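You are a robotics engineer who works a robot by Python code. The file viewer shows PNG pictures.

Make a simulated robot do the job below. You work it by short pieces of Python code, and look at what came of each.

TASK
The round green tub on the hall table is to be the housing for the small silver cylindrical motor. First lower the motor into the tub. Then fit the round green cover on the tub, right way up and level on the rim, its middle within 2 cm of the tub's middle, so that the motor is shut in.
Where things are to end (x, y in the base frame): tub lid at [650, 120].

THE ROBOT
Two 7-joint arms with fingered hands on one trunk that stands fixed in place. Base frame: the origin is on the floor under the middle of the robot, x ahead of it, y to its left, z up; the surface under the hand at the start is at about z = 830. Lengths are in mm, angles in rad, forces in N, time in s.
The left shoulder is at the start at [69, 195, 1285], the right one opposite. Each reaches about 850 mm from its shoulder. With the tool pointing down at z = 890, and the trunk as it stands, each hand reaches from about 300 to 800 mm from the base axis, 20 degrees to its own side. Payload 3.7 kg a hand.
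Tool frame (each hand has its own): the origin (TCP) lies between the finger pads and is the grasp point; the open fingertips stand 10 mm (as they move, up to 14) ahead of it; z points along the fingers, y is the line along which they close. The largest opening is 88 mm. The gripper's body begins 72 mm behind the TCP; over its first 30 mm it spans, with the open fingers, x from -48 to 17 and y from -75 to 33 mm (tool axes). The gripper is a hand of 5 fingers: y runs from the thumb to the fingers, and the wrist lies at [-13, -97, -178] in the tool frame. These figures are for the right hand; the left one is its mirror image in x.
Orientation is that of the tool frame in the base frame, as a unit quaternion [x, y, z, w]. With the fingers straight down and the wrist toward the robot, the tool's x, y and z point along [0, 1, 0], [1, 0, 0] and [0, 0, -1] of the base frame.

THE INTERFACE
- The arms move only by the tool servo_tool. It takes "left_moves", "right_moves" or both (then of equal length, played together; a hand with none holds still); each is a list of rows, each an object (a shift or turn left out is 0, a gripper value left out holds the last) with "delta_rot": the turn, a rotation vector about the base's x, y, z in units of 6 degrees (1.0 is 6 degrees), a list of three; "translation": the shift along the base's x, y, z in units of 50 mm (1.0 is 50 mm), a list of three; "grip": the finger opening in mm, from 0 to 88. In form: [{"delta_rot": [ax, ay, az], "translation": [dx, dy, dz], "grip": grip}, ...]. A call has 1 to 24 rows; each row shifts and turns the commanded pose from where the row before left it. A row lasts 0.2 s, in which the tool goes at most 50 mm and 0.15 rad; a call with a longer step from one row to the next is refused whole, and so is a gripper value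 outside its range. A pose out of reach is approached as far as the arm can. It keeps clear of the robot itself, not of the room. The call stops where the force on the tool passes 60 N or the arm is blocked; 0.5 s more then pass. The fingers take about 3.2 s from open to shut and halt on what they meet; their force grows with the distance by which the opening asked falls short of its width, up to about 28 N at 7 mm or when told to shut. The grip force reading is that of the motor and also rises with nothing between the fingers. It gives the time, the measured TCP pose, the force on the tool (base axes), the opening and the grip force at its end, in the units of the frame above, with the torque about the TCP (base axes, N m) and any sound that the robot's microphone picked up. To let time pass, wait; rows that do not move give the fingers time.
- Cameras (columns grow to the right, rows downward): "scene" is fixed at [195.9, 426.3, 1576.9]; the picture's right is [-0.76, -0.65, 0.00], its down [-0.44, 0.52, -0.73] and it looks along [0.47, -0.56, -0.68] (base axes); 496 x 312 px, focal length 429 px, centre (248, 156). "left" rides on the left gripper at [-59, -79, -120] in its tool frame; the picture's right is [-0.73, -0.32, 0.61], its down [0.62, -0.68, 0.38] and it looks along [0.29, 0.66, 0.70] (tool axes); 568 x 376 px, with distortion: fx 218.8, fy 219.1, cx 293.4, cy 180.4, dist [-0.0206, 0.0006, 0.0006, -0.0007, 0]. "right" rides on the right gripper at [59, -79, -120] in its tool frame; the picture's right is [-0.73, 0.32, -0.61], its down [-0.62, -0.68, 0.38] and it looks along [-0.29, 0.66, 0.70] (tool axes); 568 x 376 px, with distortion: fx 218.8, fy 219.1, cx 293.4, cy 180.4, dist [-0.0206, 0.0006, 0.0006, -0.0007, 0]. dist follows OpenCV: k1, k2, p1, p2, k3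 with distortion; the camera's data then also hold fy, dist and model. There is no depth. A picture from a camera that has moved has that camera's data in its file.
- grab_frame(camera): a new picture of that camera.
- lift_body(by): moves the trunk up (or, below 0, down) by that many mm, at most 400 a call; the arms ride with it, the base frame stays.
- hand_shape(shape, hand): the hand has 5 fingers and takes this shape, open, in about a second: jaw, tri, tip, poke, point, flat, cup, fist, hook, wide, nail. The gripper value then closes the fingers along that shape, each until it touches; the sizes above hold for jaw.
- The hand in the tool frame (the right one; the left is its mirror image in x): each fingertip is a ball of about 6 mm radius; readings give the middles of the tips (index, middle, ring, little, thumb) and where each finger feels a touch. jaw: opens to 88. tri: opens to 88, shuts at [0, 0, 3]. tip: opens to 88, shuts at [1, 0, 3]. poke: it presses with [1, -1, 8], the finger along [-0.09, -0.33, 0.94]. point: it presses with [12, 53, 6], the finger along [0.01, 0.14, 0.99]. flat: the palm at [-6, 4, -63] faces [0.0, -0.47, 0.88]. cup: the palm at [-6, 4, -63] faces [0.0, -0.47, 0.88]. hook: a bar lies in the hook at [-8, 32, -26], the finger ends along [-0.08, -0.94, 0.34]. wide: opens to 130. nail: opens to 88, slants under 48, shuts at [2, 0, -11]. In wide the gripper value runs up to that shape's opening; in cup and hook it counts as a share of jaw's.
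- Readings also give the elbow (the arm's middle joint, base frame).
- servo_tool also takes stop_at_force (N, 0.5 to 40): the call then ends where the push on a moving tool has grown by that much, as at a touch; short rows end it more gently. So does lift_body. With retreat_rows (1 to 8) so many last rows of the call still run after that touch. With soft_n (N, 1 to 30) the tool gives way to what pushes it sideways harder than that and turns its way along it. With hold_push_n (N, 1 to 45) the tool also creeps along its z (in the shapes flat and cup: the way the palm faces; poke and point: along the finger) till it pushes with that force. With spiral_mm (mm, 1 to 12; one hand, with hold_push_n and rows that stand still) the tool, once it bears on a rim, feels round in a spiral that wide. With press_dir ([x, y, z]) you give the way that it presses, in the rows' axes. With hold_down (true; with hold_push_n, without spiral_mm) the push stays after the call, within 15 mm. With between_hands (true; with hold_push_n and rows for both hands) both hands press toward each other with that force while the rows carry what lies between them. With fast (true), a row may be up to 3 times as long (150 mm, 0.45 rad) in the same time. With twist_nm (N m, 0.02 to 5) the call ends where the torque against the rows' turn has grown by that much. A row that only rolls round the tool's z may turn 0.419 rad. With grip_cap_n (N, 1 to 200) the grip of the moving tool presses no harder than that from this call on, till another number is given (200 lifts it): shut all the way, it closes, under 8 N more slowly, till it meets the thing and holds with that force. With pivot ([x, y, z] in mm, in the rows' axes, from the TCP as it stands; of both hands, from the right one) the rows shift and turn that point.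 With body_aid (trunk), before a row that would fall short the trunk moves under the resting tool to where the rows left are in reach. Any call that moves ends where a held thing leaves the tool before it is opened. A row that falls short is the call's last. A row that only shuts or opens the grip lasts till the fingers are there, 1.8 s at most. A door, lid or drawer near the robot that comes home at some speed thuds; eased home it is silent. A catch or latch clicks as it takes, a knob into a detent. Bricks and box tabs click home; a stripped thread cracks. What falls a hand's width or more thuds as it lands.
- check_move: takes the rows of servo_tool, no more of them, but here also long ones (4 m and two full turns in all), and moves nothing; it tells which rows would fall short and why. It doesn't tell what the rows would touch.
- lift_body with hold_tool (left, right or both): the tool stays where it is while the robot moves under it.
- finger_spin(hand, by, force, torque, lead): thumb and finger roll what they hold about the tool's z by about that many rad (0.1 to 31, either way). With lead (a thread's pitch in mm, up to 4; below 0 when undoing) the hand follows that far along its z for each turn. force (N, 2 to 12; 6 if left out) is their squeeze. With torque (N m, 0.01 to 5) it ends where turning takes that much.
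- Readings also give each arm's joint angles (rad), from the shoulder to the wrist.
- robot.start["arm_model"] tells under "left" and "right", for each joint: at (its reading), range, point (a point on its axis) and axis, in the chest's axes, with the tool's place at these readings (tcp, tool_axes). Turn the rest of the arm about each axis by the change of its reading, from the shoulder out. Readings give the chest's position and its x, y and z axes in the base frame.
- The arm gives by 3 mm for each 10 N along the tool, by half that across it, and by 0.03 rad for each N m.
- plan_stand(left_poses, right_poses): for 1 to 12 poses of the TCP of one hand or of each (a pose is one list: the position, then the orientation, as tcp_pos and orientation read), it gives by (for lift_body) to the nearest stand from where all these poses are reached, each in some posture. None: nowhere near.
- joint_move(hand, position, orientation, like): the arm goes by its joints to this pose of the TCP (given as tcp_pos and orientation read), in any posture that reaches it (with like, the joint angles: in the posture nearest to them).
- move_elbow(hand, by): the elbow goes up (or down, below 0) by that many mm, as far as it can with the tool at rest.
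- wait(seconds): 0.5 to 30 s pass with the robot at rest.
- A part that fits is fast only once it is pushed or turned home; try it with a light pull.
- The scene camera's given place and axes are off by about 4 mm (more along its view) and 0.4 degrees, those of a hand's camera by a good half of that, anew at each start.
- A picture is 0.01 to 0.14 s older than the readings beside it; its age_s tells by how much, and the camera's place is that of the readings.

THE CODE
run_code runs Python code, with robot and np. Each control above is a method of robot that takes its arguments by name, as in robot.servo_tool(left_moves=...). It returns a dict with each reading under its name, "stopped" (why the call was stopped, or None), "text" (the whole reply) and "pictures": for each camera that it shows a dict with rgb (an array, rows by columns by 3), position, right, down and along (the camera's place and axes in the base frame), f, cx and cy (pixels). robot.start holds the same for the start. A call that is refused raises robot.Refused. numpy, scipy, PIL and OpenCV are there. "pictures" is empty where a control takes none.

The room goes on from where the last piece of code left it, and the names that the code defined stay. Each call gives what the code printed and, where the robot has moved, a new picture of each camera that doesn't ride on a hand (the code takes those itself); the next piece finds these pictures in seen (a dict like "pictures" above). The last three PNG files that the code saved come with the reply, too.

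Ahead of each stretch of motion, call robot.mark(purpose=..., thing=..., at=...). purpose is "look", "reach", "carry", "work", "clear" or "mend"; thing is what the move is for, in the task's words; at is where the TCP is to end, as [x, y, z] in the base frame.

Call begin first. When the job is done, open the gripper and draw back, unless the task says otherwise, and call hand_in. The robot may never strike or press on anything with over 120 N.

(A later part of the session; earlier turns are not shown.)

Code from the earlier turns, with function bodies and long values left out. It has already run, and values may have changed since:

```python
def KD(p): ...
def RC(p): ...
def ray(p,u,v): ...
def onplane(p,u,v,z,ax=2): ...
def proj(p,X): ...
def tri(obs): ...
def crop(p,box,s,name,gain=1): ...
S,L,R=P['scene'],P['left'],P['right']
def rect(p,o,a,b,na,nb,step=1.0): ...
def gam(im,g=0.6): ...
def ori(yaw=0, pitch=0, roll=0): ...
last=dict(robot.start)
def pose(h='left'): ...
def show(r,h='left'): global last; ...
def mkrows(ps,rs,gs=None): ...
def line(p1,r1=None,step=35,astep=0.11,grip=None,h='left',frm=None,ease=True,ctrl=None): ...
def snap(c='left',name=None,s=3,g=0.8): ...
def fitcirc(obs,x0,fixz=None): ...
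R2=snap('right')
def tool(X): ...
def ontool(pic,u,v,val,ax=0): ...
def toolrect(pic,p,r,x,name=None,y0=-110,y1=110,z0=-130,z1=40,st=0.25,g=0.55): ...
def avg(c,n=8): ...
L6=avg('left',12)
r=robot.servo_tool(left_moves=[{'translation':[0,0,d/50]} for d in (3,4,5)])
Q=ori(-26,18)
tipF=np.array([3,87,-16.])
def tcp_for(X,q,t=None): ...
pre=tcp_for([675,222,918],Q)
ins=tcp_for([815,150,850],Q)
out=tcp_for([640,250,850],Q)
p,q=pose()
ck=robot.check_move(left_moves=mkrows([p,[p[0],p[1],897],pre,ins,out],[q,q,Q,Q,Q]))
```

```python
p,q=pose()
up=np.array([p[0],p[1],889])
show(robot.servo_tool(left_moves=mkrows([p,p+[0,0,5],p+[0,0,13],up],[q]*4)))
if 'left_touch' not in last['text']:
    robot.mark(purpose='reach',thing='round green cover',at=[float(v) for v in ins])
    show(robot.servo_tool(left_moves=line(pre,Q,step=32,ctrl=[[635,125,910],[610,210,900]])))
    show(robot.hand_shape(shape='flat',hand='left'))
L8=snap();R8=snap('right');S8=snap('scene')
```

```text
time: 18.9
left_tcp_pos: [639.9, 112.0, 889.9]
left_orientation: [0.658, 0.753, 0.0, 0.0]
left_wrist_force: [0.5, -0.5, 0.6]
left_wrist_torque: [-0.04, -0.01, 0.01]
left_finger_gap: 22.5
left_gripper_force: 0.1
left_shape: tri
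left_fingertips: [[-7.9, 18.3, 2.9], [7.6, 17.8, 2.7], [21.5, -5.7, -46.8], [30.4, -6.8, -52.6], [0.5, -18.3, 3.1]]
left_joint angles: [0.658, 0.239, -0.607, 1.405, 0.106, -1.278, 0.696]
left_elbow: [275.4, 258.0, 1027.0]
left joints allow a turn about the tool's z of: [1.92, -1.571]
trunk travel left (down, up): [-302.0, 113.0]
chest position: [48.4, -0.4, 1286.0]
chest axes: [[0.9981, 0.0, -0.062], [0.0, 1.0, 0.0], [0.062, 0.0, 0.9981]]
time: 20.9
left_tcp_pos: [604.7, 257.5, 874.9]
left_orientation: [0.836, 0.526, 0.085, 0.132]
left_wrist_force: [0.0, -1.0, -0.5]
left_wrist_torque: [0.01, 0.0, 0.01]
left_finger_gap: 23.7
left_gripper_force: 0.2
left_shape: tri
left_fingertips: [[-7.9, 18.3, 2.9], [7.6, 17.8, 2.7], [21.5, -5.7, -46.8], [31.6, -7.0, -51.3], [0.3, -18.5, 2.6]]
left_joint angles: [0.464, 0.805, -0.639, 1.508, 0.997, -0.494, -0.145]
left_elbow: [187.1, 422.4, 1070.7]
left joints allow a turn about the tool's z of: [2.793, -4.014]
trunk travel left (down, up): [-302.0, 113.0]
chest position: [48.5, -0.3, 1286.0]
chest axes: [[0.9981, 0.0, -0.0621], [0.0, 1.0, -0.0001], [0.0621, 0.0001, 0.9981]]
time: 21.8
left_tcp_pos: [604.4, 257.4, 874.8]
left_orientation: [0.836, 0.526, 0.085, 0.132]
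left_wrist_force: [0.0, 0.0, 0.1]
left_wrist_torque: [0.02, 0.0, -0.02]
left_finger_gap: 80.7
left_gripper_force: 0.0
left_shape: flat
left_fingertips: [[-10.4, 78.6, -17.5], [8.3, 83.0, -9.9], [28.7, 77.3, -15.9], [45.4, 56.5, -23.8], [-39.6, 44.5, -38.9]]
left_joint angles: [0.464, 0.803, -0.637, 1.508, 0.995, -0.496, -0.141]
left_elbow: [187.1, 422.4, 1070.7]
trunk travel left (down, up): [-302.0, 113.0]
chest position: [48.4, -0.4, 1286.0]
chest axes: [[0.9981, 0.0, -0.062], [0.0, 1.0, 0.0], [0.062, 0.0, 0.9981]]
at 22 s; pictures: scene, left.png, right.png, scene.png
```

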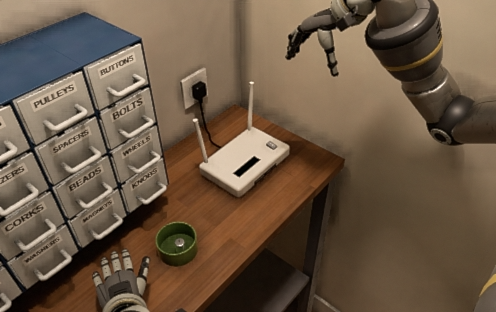

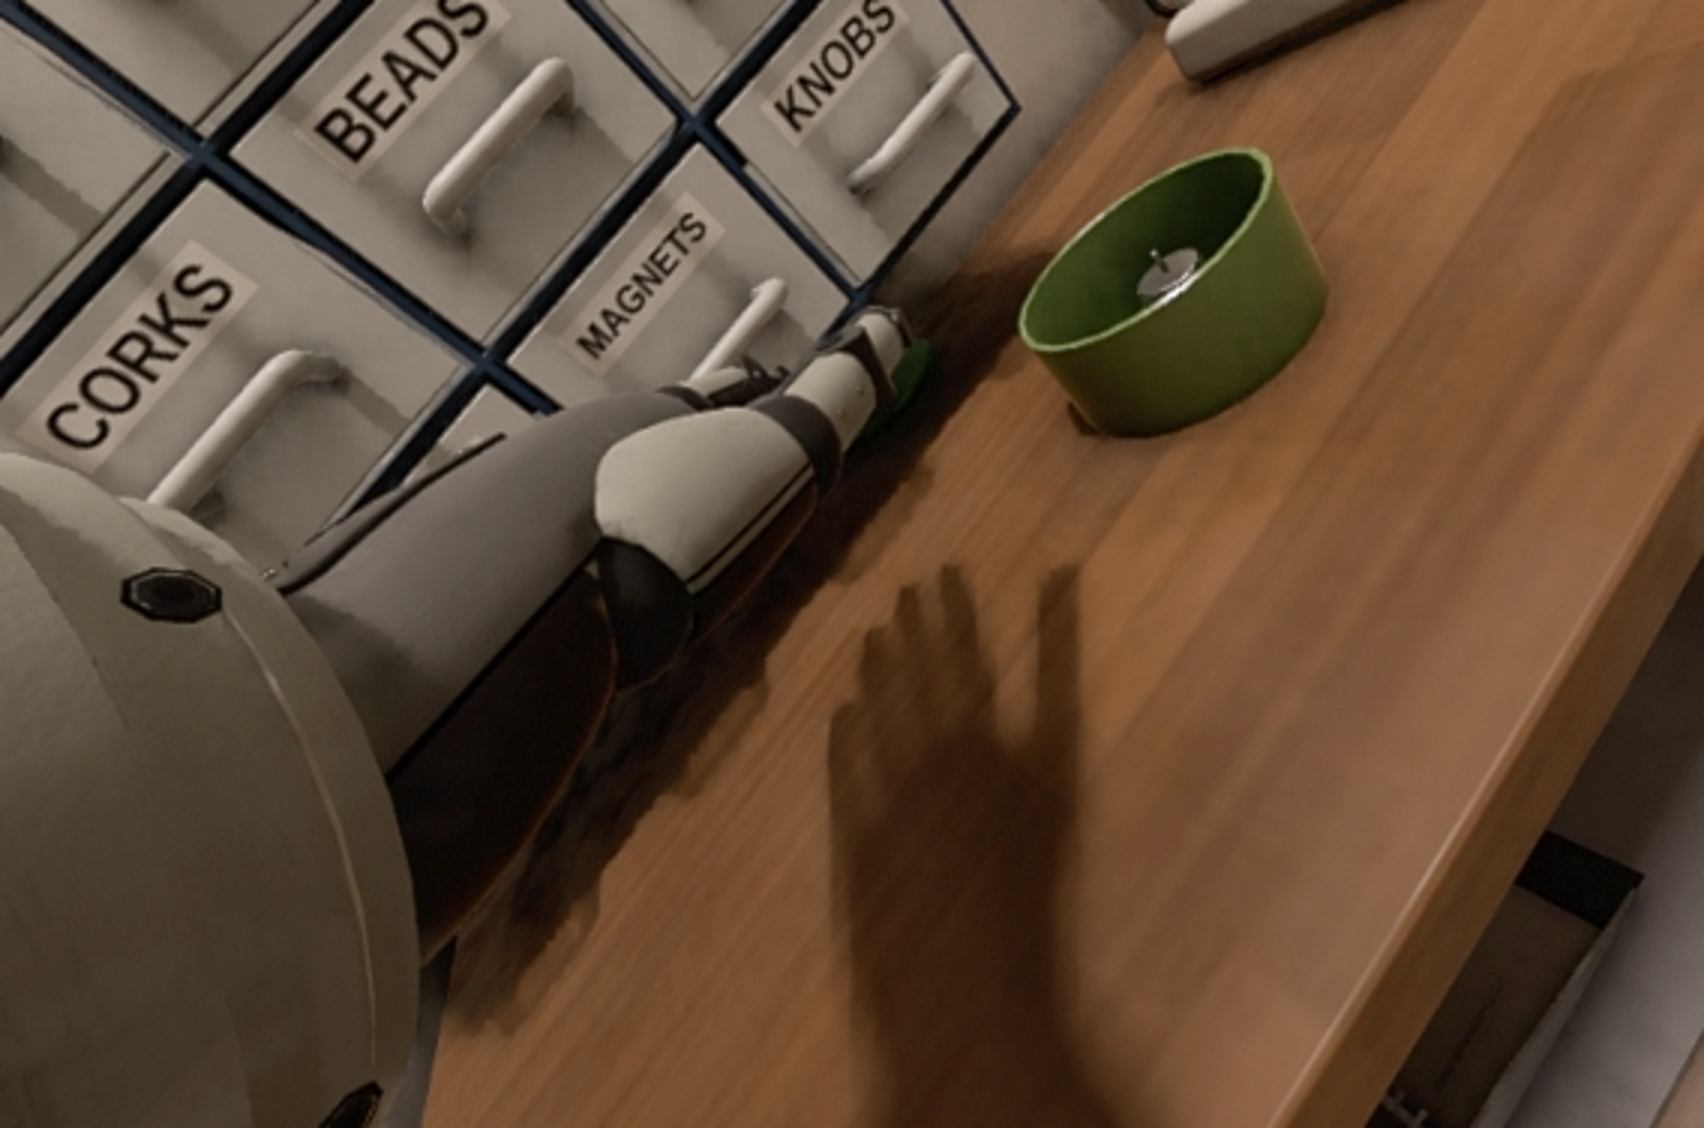

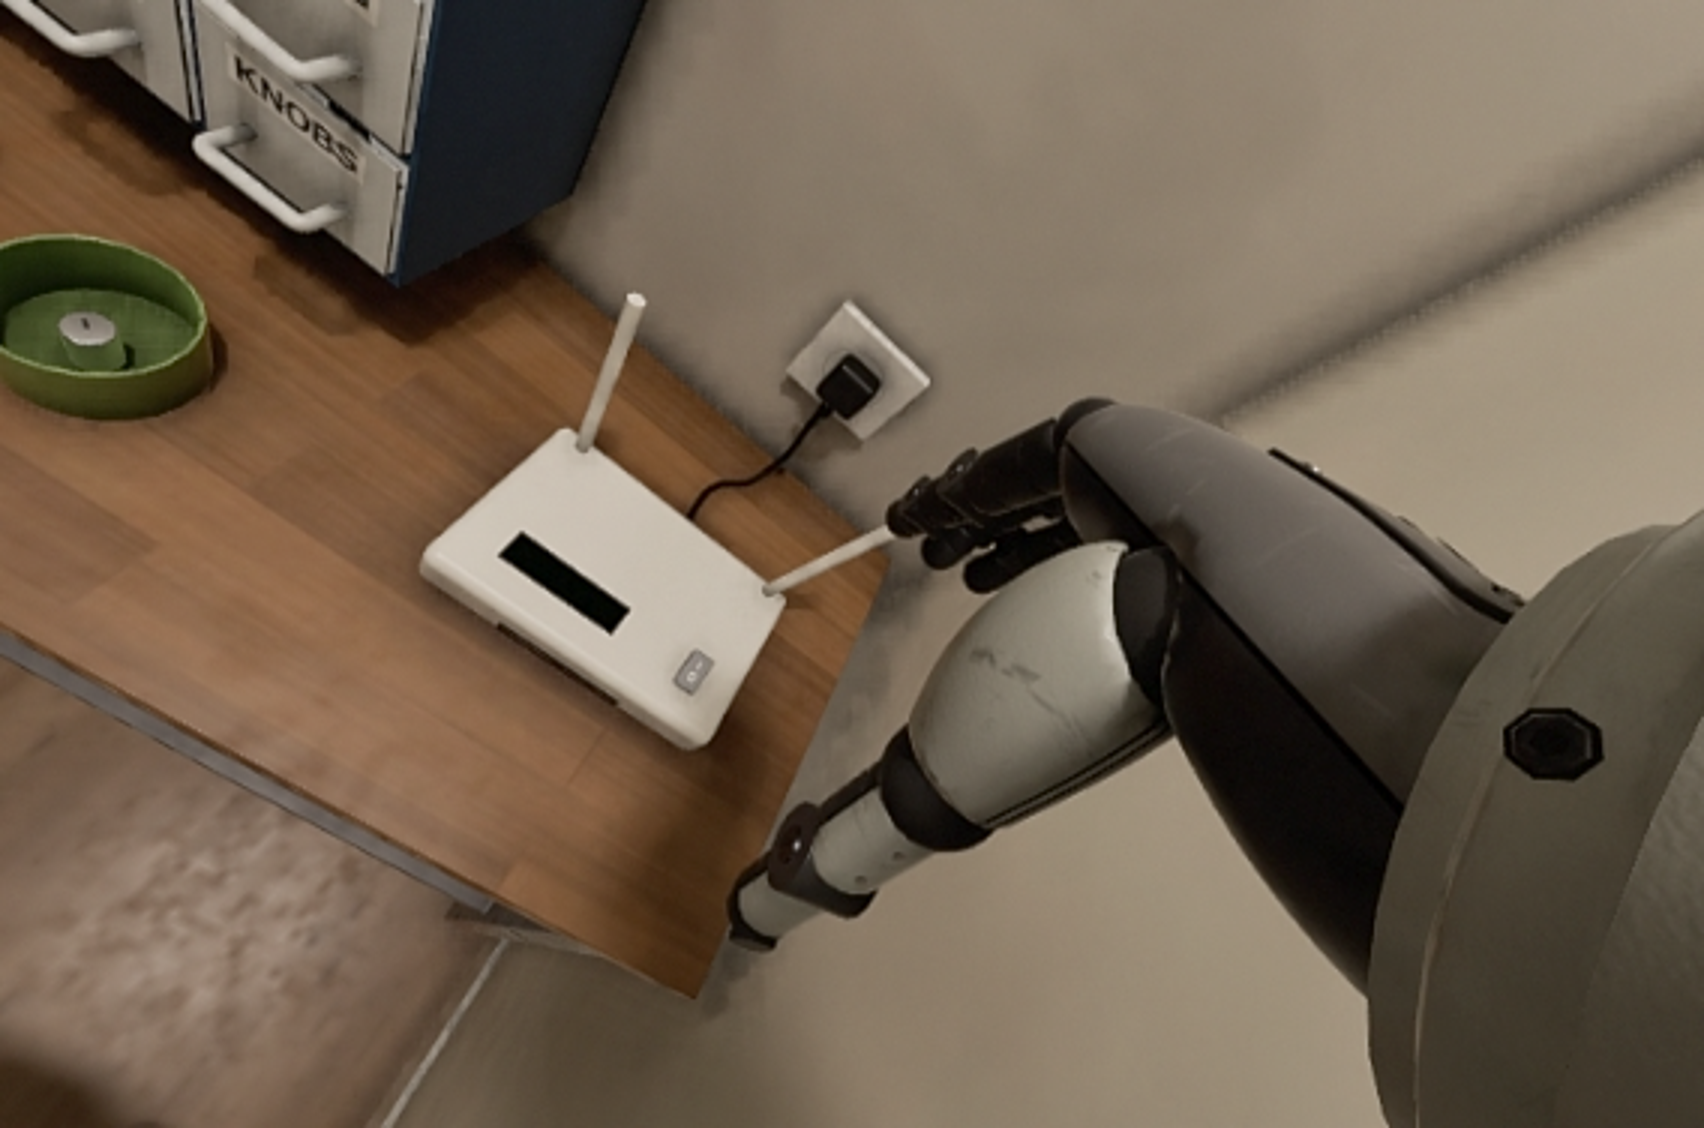

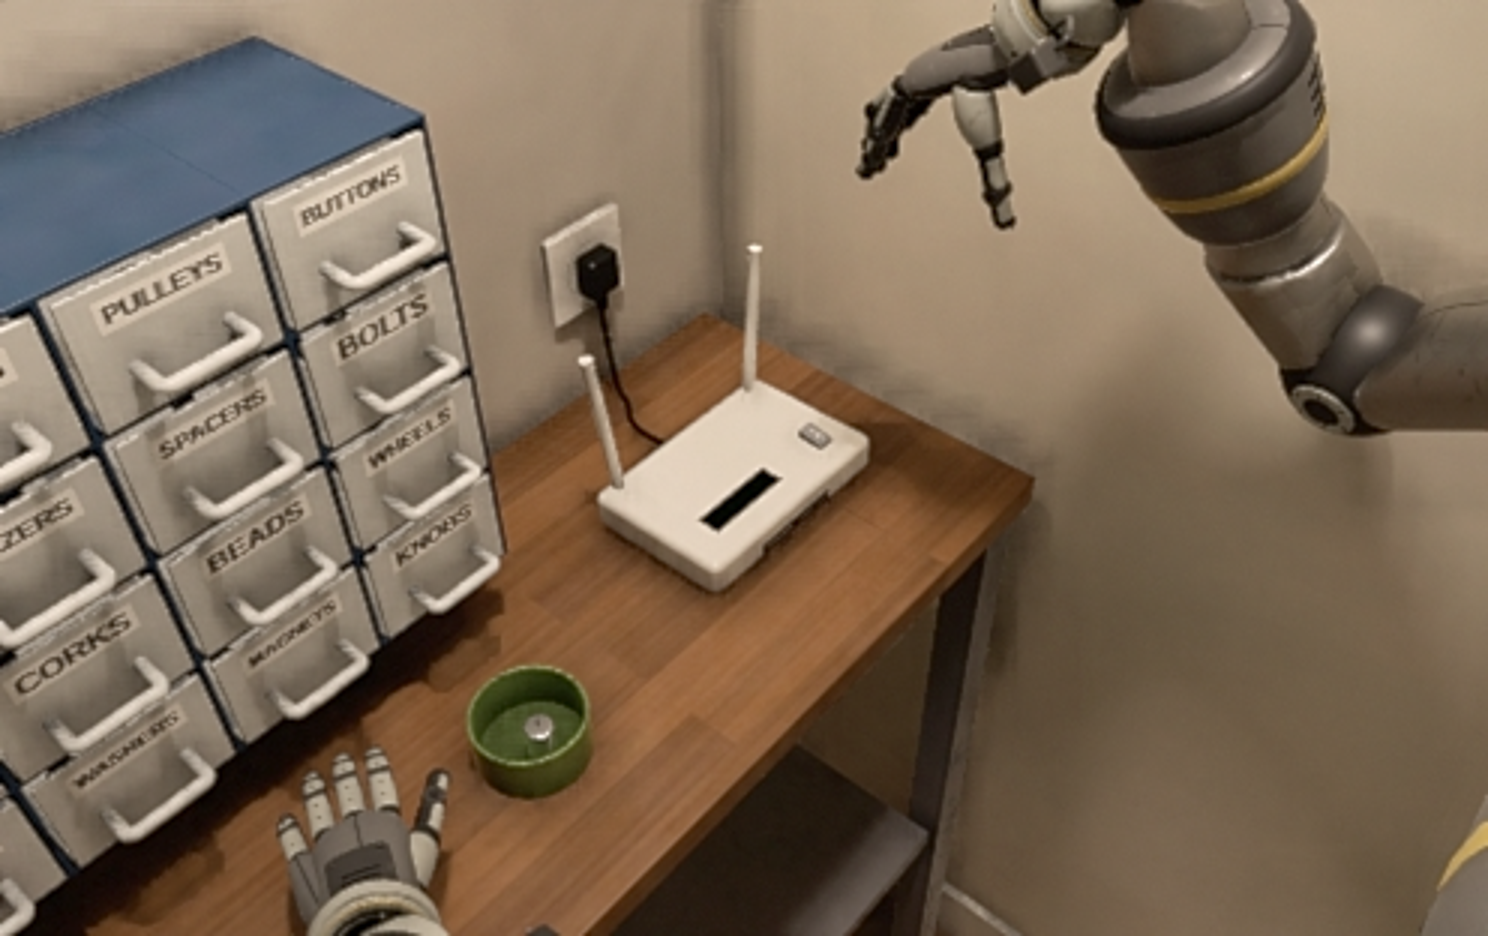

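```python
rimL8=[(L8,u/3,v/3) for u,v in[(1023,325),(1045,349),(1100,335),(1170,295),(1235,238),(1268,180),(1255,152),(1200,158),(1130,193),(1060,255)]]
rimR8=[(R8,u/3,v/3) for u,v in[(55,236),(140,251),(195,291),(205,325),(170,366),(100,375),(30,360)]]
print('tub',fitcirc(rimL8+rimR8,[646,114,872,42]))
print('shaft tip',tri([(L8,1154/3,251/3),(R8,82/3,317/3)]))
print('cab bottom edge',[onplane(L8,u/3,v/3,737,0) for u,v in[(1022,108),(868,300)]],[onplane(L6,u/3,v/3,737,0) for u,v in[(910,84),(610,392)]])
show(robot.lift_body(by=-56))
S9=snap('scene');L9=snap()
```

```text
tub (array([640.328, 115.179, 870.703,  39.921]), array([-2.162, -0.489, -0.708,  0.131,  1.568,  1.863,  1.627,  0.321,  0.317, -1.984,  1.931,  1.908,  0.612,  0.052,  0.095, -2.125, -2.956]))
shaft tip (array([633.722, 113.332, 868.109]), [array([-1.799,  0.019]), array([-0.24 ,  1.064])])
cab bottom edge [array([737.   ,  37.67 , 900.371]), array([737.   , 148.99 , 900.241])] [array([737.   ,  38.754, 903.864]), array([737.   , 151.632, 902.737])]
time: 22.9
left_tcp_pos: [602.3, 254.0, 843.1]
left_orientation: [0.836, 0.526, 0.08, 0.133]
left_wrist_force: [-0.3, -0.4, -0.3]
left_wrist_torque: [0.0, 0.0, -0.05]
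left_finger_gap: 80.7
left_gripper_force: 0.0
left_shape: flat
left_fingertips: [[-10.0, 81.2, -20.4], [9.2, 89.3, -16.4], [27.9, 80.6, -20.6], [46.0, 62.3, -30.2], [-34.3, 47.6, -40.0]]
left_joint angles: [0.464, 0.81, -0.635, 1.534, 0.965, -0.478, -0.112]
left_elbow: [188.0, 422.5, 1046.9]
the right forearm leant on something, up to 23 N
trunk travel left (down, up): [-279.0, 136.0]
chest position: [59.9, 1.6, 1264.4]
chest axes: [[0.995, -0.0001, -0.0999], [0.0, 1.0, -0.0009], [0.0999, 0.0009, 0.995]]
stops so far: 1
stopped: the arm was blocked (no touch is felt); the commanded pose is now the measured one
at 23 s; pictures: scene, scene.png, left.png
```

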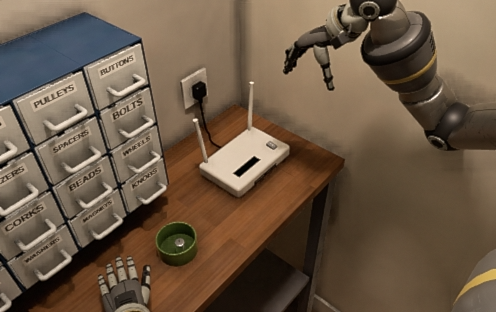

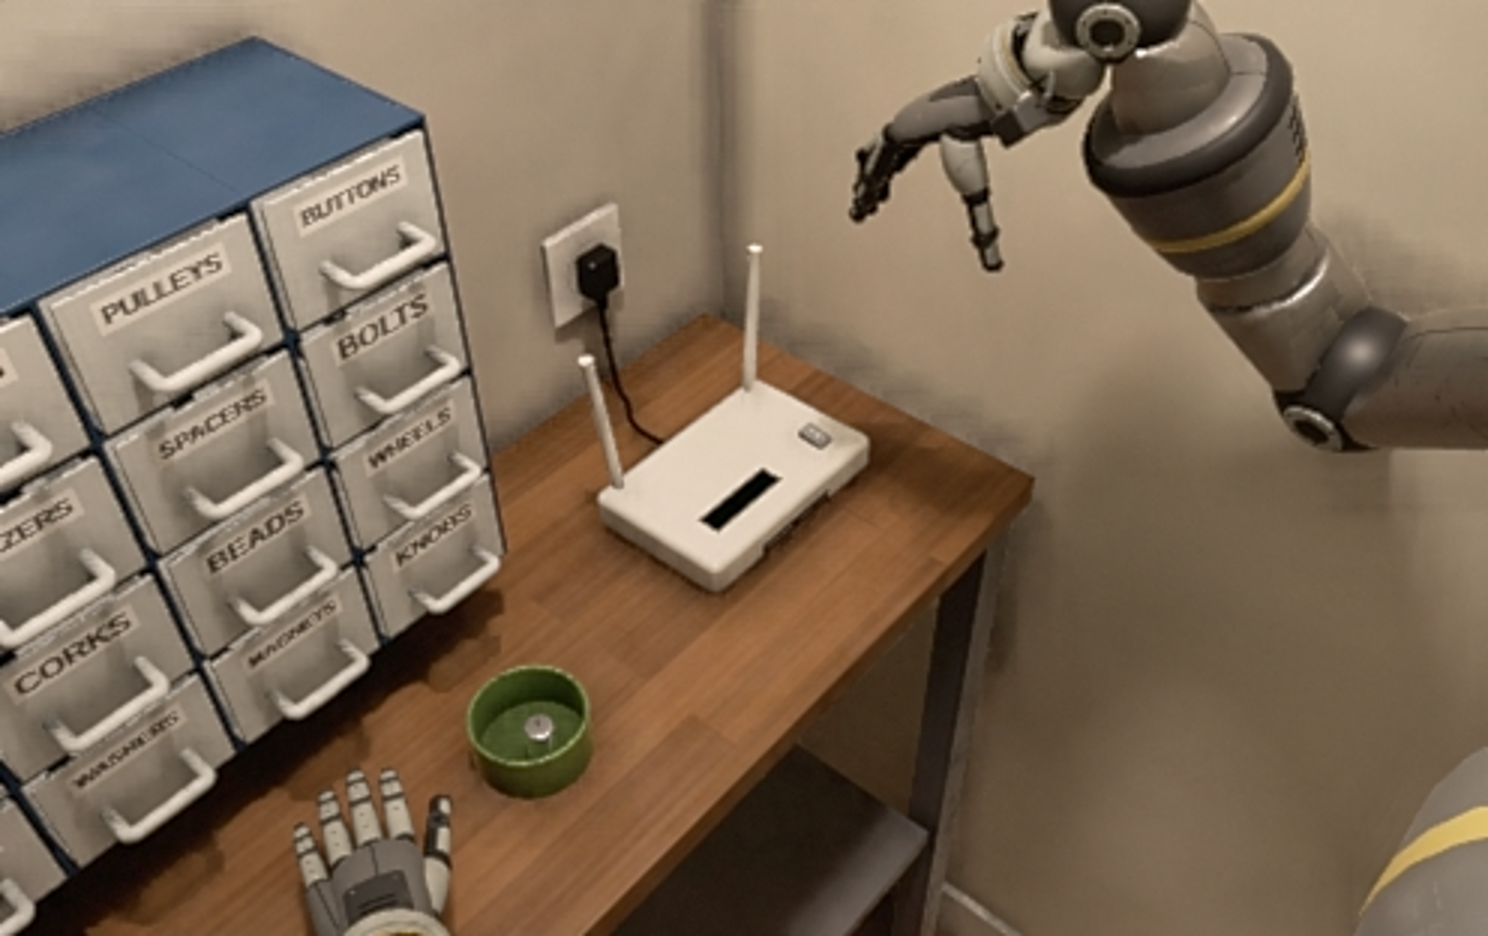

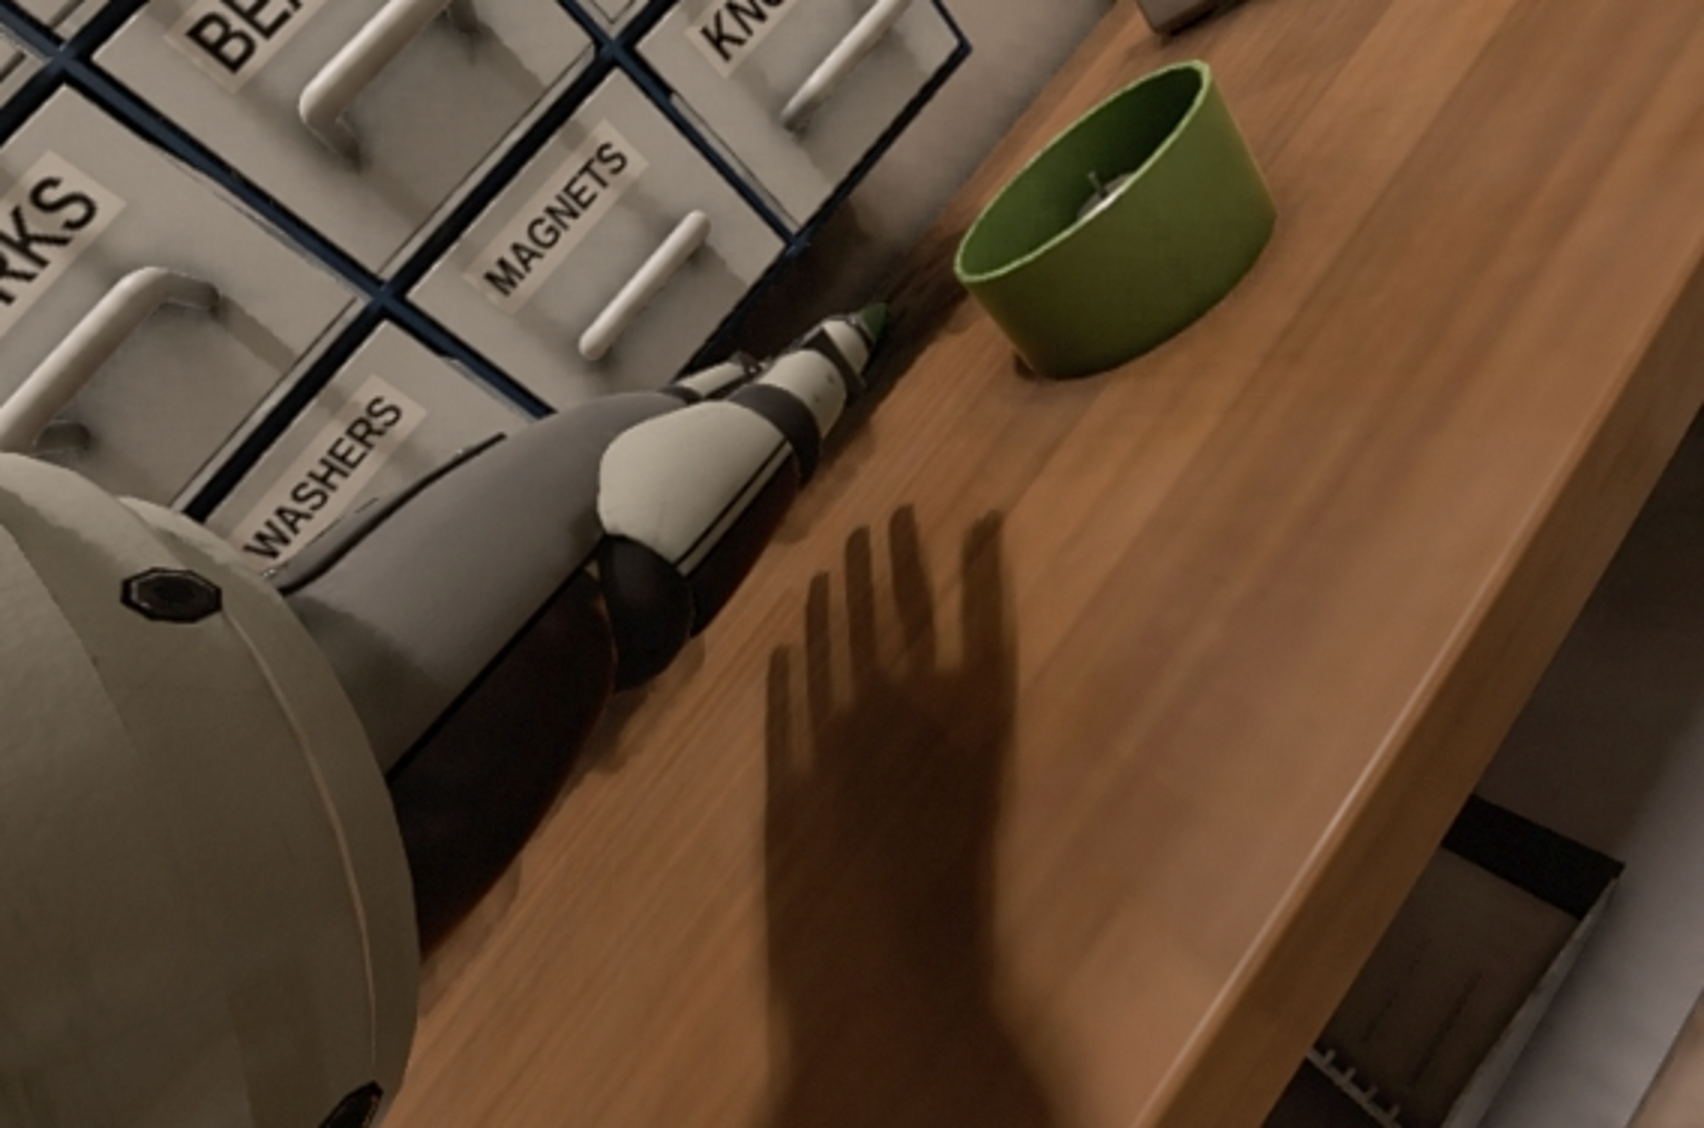

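```python
print(last['text'])
tipF=np.array([9.2,89.3,-16.4])
Q=ori(-29,20)
ins=tcp_for([814,151,850],Q)
p,q=pose()
print(robot.check_move(left_moves=mkrows([p,ins],[q,Q]))['text'])
print(onplane(S,950/3,915/3,0),onplane(R,500/3,950/3,0),onplane(R,390/3,1120/3,0))
```

```text
time: 22.9
left_tcp_pos: [602.3, 254.0, 843.1]
left_orientation: [0.836, 0.526, 0.08, 0.133]
left_wrist_force: [-0.3, -0.4, -0.3]
left_wrist_torque: [0.0, 0.0, -0.05]
left_finger_gap: 80.7
left_gripper_force: 0.0
left_shape: flat
left_fingertips: [[-10.0, 81.2, -20.4], [9.2, 89.3, -16.4], [27.9, 80.6, -20.6], [46.0, 62.3, -30.2], [-34.3, 47.6, -40.0]]
left_joint angles: [0.464, 0.81, -0.635, 1.534, 0.965, -0.478, -0.112]
left_elbow: [188.0, 422.5, 1046.9]
right_tcp_pos: [564.2, -198.8, 1120.6]
right_orientation: [0.707, 0.707, -0.004, -0.004]
right_wrist_force: [-0.1, 0.0, 0.2]
right_wrist_torque: [0.0, -0.03, -0.02]
right_finger_gap: 87.9
right_gripper_force: 0.0
right_shape: jaw
right_fingertips: [[5.5, 48.9, 1.5], [-9.1, 50.1, 2.4], [-22.3, 49.6, 0.4], [-36.2, 48.8, -16.0], [0.6, -50.2, 1.0]]
right_joint angles: [0.855, 0.403, -0.246, 2.018, 0.464, -1.997, 0.422]
right_elbow: [313.6, -318.3, 1056.7]
the right forearm leant on something, up to 23 N
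trunk travel left (down, up): [-279.0, 136.0]
chest position: [59.9, 1.6, 1264.4]
chest axes: [[0.995, -0.0001, -0.0999], [0.0, 1.0, -0.0009], [0.0999, 0.0009, 0.995]]
stops so far: 1
stopped: the arm was blocked (no touch is felt); the commanded pose is now the measured one
every row is in reach
left fingertips at the last pose, as now bent (base frame): [[797.0, 137.0, 851.0], [814.0, 149.0, 849.0], [816.0, 170.0, 850.0], [806.0, 196.0, 854.0], [752.0, 135.0, 858.0]]
[ 532.661 -389.138    0.   ] [ 522.842 -396.35     0.   ] [ 311.7   -394.598    0.   ]
at 23 s; pictures: scene
```

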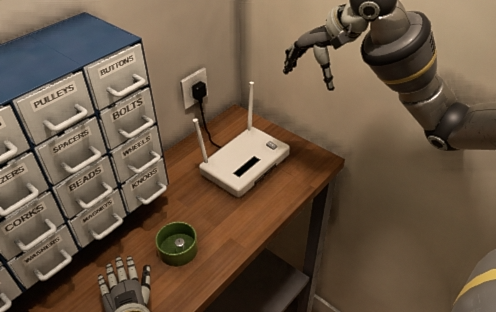

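```python
robot.mark(purpose='mend',thing='right forearm, off the wall',at=[564,-140,1085])
show(robot.servo_tool(right_moves=line([564,-140,1085],h='right',step=25,ease=False)),'right')
R9=snap('right')
```

```text
time: 24.7
right_tcp_pos: [563.8, -166.0, 1104.5]
right_orientation: [0.705, 0.709, -0.006, -0.01]
right_wrist_force: [0.7, -0.5, 0.5]
right_wrist_torque: [-0.01, 0.0, 0.01]
right_finger_gap: 87.9
right_gripper_force: 0.0
right_shape: jaw
right_fingertips: [[5.5, 48.9, 1.5], [-9.1, 50.1, 2.4], [-22.3, 49.6, 0.4], [-36.2, 48.8, -16.0], [0.6, -50.2, 1.0]]
right_joint angles: [0.846, 0.367, -0.325, 2.021, 0.431, -1.981, 0.485]
right_elbow: [314.3, -308.5, 1052.6]
right joints allow a turn about the tool's z of: [2.443, -3.665]
the right forearm leant on something, up to 60 N
trunk travel left (down, up): [-280.0, 136.0]
chest position: [60.2, -0.8, 1264.0]
chest axes: [[0.9948, 0.0, -0.1016], [0.0, 1.0, 0.0002], [0.1016, -0.0002, 0.9948]]
hardest press of base, trunk or arm so far: 58 N
stops so far: 2
stopped in row 3 (right hand): the arm was blocked (forearm on something outside); the commanded pose is now the measured one
at 25 s; hardest press of base, trunk or arm so far: 58 N; pictures: scene, right.png
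```

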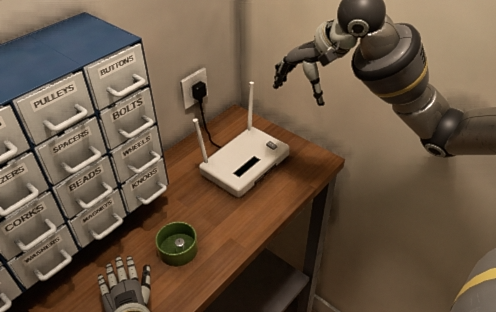

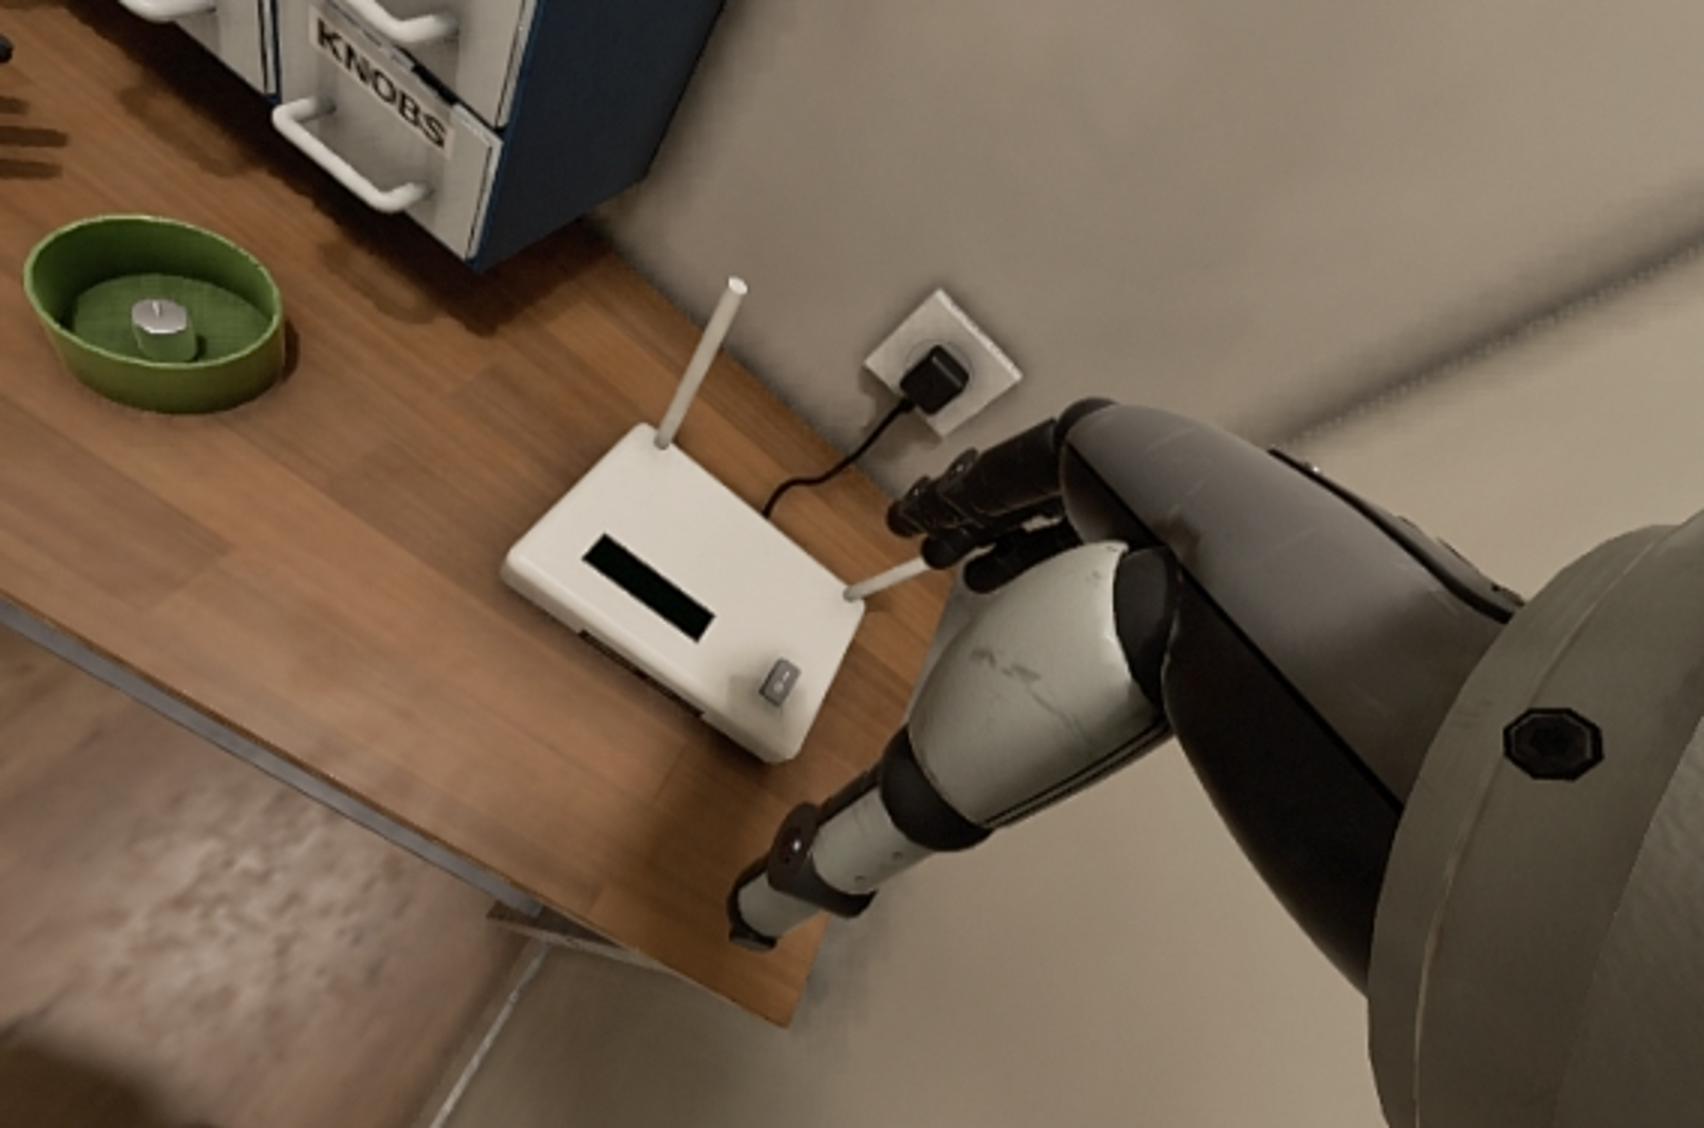

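```python
r=robot.wait(seconds=0.5);last.update(r);print(r['text'])
p2,q2=np.array([642.4,-16,888.7]),ori(-20)
print('camera body',[q2.inv().apply(onplane(R2,u/3,v/3,1012)-p2) for u,v in[(65,560),(85,520),(170,503),(212,540),(200,565),(110,597),(42,520)]])
for n,u,v,x in[('thenar',630,690,0),('thenar',630,690,10),('heel',430,960,13),('heel',430,960,30),('thumb mcp',790,510,-25)]:
    t=ontool(L9,u/3,v/3,x);print(n,t,ori(-29,22).apply(t-tipF)+[814,151,850])
```

```text
time: 25.2
left_tcp_pos: [602.4, 253.9, 843.2]
left_orientation: [0.836, 0.527, 0.081, 0.132]
left_wrist_force: [0.6, 0.3, 0.4]
left_mean force: [-0.22, 0.06, 0.16]
left_wrist_torque: [-0.02, -0.01, -0.01]
left_finger_gap: 80.7
left_gripper_force: 0.0
left_shape: flat
left_fingertips: [[-10.0, 81.2, -20.4], [9.2, 89.3, -16.4], [27.9, 80.6, -20.6], [46.0, 62.3, -30.2], [-34.3, 47.6, -40.0]]
left_joint angles: [0.464, 0.812, -0.634, 1.538, 0.967, -0.48, -0.11]
left_elbow: [189.4, 423.7, 1042.2]
right_tcp_pos: [564.0, -166.1, 1104.3]
right_orientation: [0.705, 0.709, -0.006, -0.01]
right_wrist_force: [1.0, 0.2, -0.3]
right_mean force: [0.57, 0.17, 0.22]
right_wrist_torque: [-0.01, 0.02, 0.01]
right_finger_gap: 87.9
right_gripper_force: 0.0
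right_shape: jaw
right_fingertips: [[5.5, 48.9, 1.5], [-9.1, 50.1, 2.4], [-22.3, 49.6, 0.4], [-36.2, 48.8, -16.0], [0.6, -50.2, 1.0]]
right_joint angles: [0.846, 0.367, -0.326, 2.021, 0.431, -1.981, 0.485]
right_elbow: [314.3, -308.5, 1052.6]
trunk travel left (down, up): [-280.0, 136.0]
chest position: [60.2, -0.8, 1264.0]
chest axes: [[0.9948, 0.0, -0.1016], [0.0, 1.0, 0.0002], [0.1016, -0.0002, 0.9948]]
hardest press of base, trunk or arm so far: 58 N
stops so far: 2
camera body [array([ -57.216, -105.355, -123.3  ]), array([ -47.802,  -97.201, -123.3  ]), array([ -50.309,  -79.527, -123.3  ]), array([ -65.497,  -76.575, -123.3  ]), array([ -71.611,  -82.4  , -123.3  ]), array([ -71.451, -102.416, -123.3  ]), array([ -44.234, -104.38 , -123.3  ])]
thenar [  0.    -27.399 -74.429] [695.892 205.949 860.087]
thenar [ 10.    -18.528 -66.627] [710.491 209.291 856.177]
heel [ 13.    -53.327 -89.121] [676.355 231.642 863.997]
heel [ 30.    -47.042 -81.69 ] [692.128 242.336 859.461]
thumb mcp [-25.     -9.454 -63.695] [701.841 174.068 856.858]
at 25 s; hardest press of base, trunk or arm so far: 58 N; pictures: scene
```

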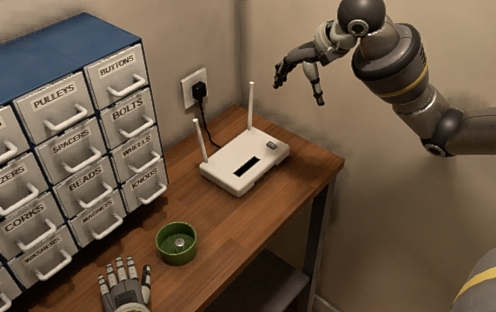

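```python
Q=ori(-29,22)
cam=np.array([[x,y,z] for x in(-74,-46) for y in(-106,-75) for z in(-138,-108)])
thumb=np.array([[-41,47,-40],[-41,25,-50],[-35,0,-62]])
def clr(tip,q):
    p=tcp_for(tip,q);c=p+q.apply(cam);t=p+q.apply(thumb)
    return round(np.min(np.linalg.norm(c[:,:2]-[642,115],axis=1))-41),round(c[:,2].min()),round(np.min(np.linalg.norm(t[:,:2]-[642,115],axis=1))-41),(p+q.apply([13,-97,-178])).round()
for tip in([740,192,857],[780,170,856],[814,151,850]):print(tip,clr(tip,Q))
ins=tcp_for([814,151,856],Q)
robot.mark(purpose='reach',thing='round green cover',at=[float(v) for v in ins])
r=robot.servo_tool(left_moves=line(tcp_for([745,189,857],Q),Q,step=26,ctrl=[tcp_for([705,211,860],Q)]));show(r)
L10=snap()
print(pose()[0]+pose()[1].apply(np.array(last['left_fingertips'])))
```

```text
[740, 192, 857] (101, 869, 24, array([538., 308., 937.]))
[780, 170, 856] (57, 868, 27, array([578., 286., 936.]))
[814, 151, 850] (21, 862, 37, array([612., 267., 930.]))
time: 26.6
left_tcp_pos: [675.9, 215.2, 806.5]
left_orientation: [0.846, 0.498, 0.095, 0.166]
left_wrist_force: [-0.7, -0.3, 0.2]
left_wrist_torque: [0.01, 0.02, -0.03]
left_finger_gap: 80.7
left_gripper_force: 0.0
left_shape: flat
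left_fingertips: [[-10.0, 81.2, -20.4], [9.2, 89.3, -16.4], [27.9, 80.6, -20.6], [46.0, 62.3, -30.2], [-34.3, 47.6, -40.0]]
left_joint angles: [0.689, 0.586, -0.778, 1.094, 1.443, -0.356, -0.691]
left_elbow: [256.9, 361.3, 1030.0]
left joints allow a turn about the tool's z of: [0.0, 0.0]
trunk travel left (down, up): [-280.0, 136.0]
chest position: [60.3, -0.6, 1264.0]
chest axes: [[0.9948, 0.0, -0.1016], [0.0, 1.0, 0.0], [0.1016, 0.0, 0.9948]]
hardest press of base, trunk or arm so far: 58 N
stops so far: 2
[[730.229 173.797 855.935]
 [747.433 186.194 855.18 ]
 [748.1   207.224 855.721]
 [738.931 233.047 857.666]
 [684.783 171.299 861.6  ]]
at 27 s; hardest press of base, trunk or arm so far: 58 N; pictures: scene, left.png
```

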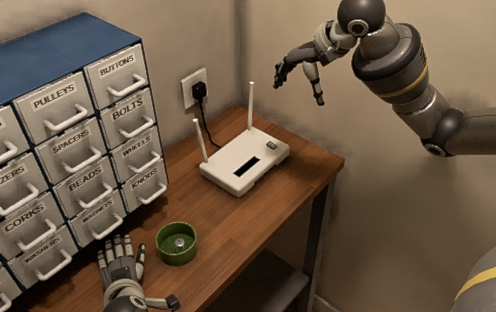

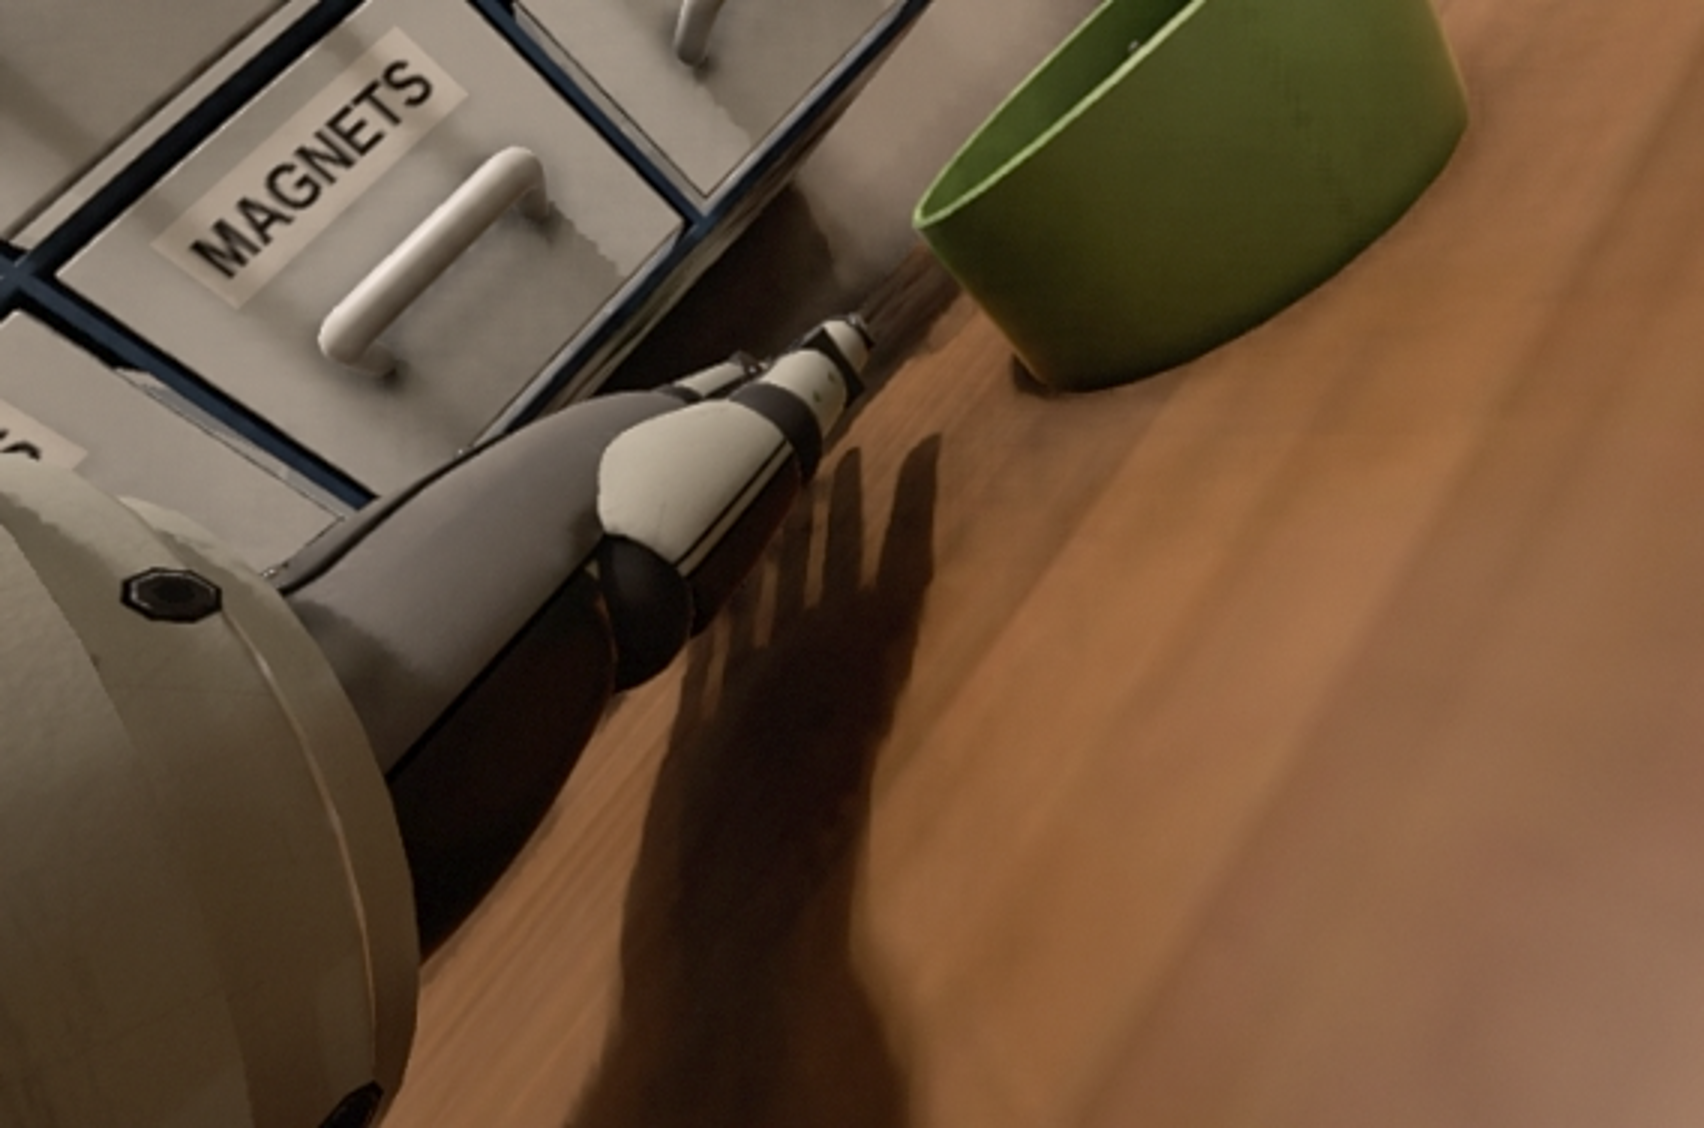

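```python
def tips(): return pose()[0]+pose()[1].apply(np.array(last['left_fingertips']))
ins=tcp_for([811,153,857],Q)
rows=line(ins,Q,step=10,ease=False)
down=[{'translation':[0,0,-2/50]}]*8
ck=robot.check_move(left_moves=rows+down)['text'];print(ck)
if 'every row' in ck:
    r=robot.servo_tool(left_moves=rows,stop_at_force=4);show(r);print(tips())
    if not r['stopped']:
        r=robot.servo_tool(left_moves=down,stop_at_force=2);show(r);print(tips())
L11=snap(g=0.6);R11=snap('right',g=0.6)
```

```text
every row is in reach
left fingertips at the last pose, as now bent (base frame): [[791.0, 143.0, 844.0], [808.0, 155.0, 843.0], [809.0, 176.0, 843.0], [800.0, 202.0, 846.0], [745.0, 141.0, 849.0]]
time: 29.9
left_tcp_pos: [736.1, 183.0, 809.4]
left_orientation: [0.846, 0.498, 0.097, 0.165]
left_wrist_force: [-0.4, -0.6, -0.8]
left_wrist_torque: [0.02, -0.01, 0.02]
left_finger_gap: 80.7
left_gripper_force: 0.1
left_shape: flat
left_fingertips: [[-10.0, 81.2, -20.4], [9.2, 89.3, -16.4], [27.9, 80.6, -20.6], [46.0, 62.3, -30.2], [-34.3, 47.6, -40.0]]
left_joint angles: [0.864, 0.347, -0.702, 0.7, 1.59, -0.421, -1.019]
left_elbow: [320.2, 291.0, 1049.4]
left joints allow a turn about the tool's z of: [0.349, 0.0]
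trunk travel left (down, up): [-280.0, 136.0]
chest position: [60.2, -0.7, 1264.0]
chest axes: [[0.9948, 0.0, -0.1016], [0.0, 1.0, 0.0001], [0.1016, -0.0001, 0.9948]]
hardest press of base, trunk or arm so far: 58 N
stops so far: 2
[[790.346 141.461 858.812]
 [807.542 153.875 858.143]
 [808.189 174.904 858.763]
 [798.993 200.712 860.782]
 [744.89  138.904 864.359]]
time: 31.8
left_tcp_pos: [736.5, 184.6, 794.8]
left_orientation: [0.846, 0.497, 0.099, 0.166]
left_wrist_force: [0.0, -0.3, 0.8]
left_wrist_torque: [-0.01, -0.04, 0.03]
left_finger_gap: 80.7
left_gripper_force: 0.1
left_shape: flat
left_fingertips: [[-10.0, 81.2, -20.4], [9.2, 89.8, -16.6], [28.4, 81.8, -20.7], [46.0, 62.3, -30.2], [-34.3, 47.6, -40.0]]
left_touch: [-, [9.2, 88.1, -11.9], -, -, -]
left_joint angles: [0.867, 0.297, -0.628, 0.593, 1.665, -0.438, -1.192]
left_elbow: [322.4, 275.2, 1045.9]
left joints allow a turn about the tool's z of: [0.175, 0.0]
trunk travel left (down, up): [-280.0, 136.0]
chest position: [60.1, -0.6, 1264.0]
chest axes: [[0.9948, 0.0, -0.1014], [0.0, 1.0, 0.0], [0.1014, 0.0, 0.9948]]
hardest press of base, trunk or arm so far: 58 N
stops so far: 2
[[790.462 142.97  844.446]
 [808.013 155.175 844.239]
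 [809.526 176.306 845.047]
 [799.172 202.209 846.486]
 [744.977 140.466 849.778]]
at 32 s; hardest press of base, trunk or arm so far: 58 N; pictures: scene, left.png, right.png
```

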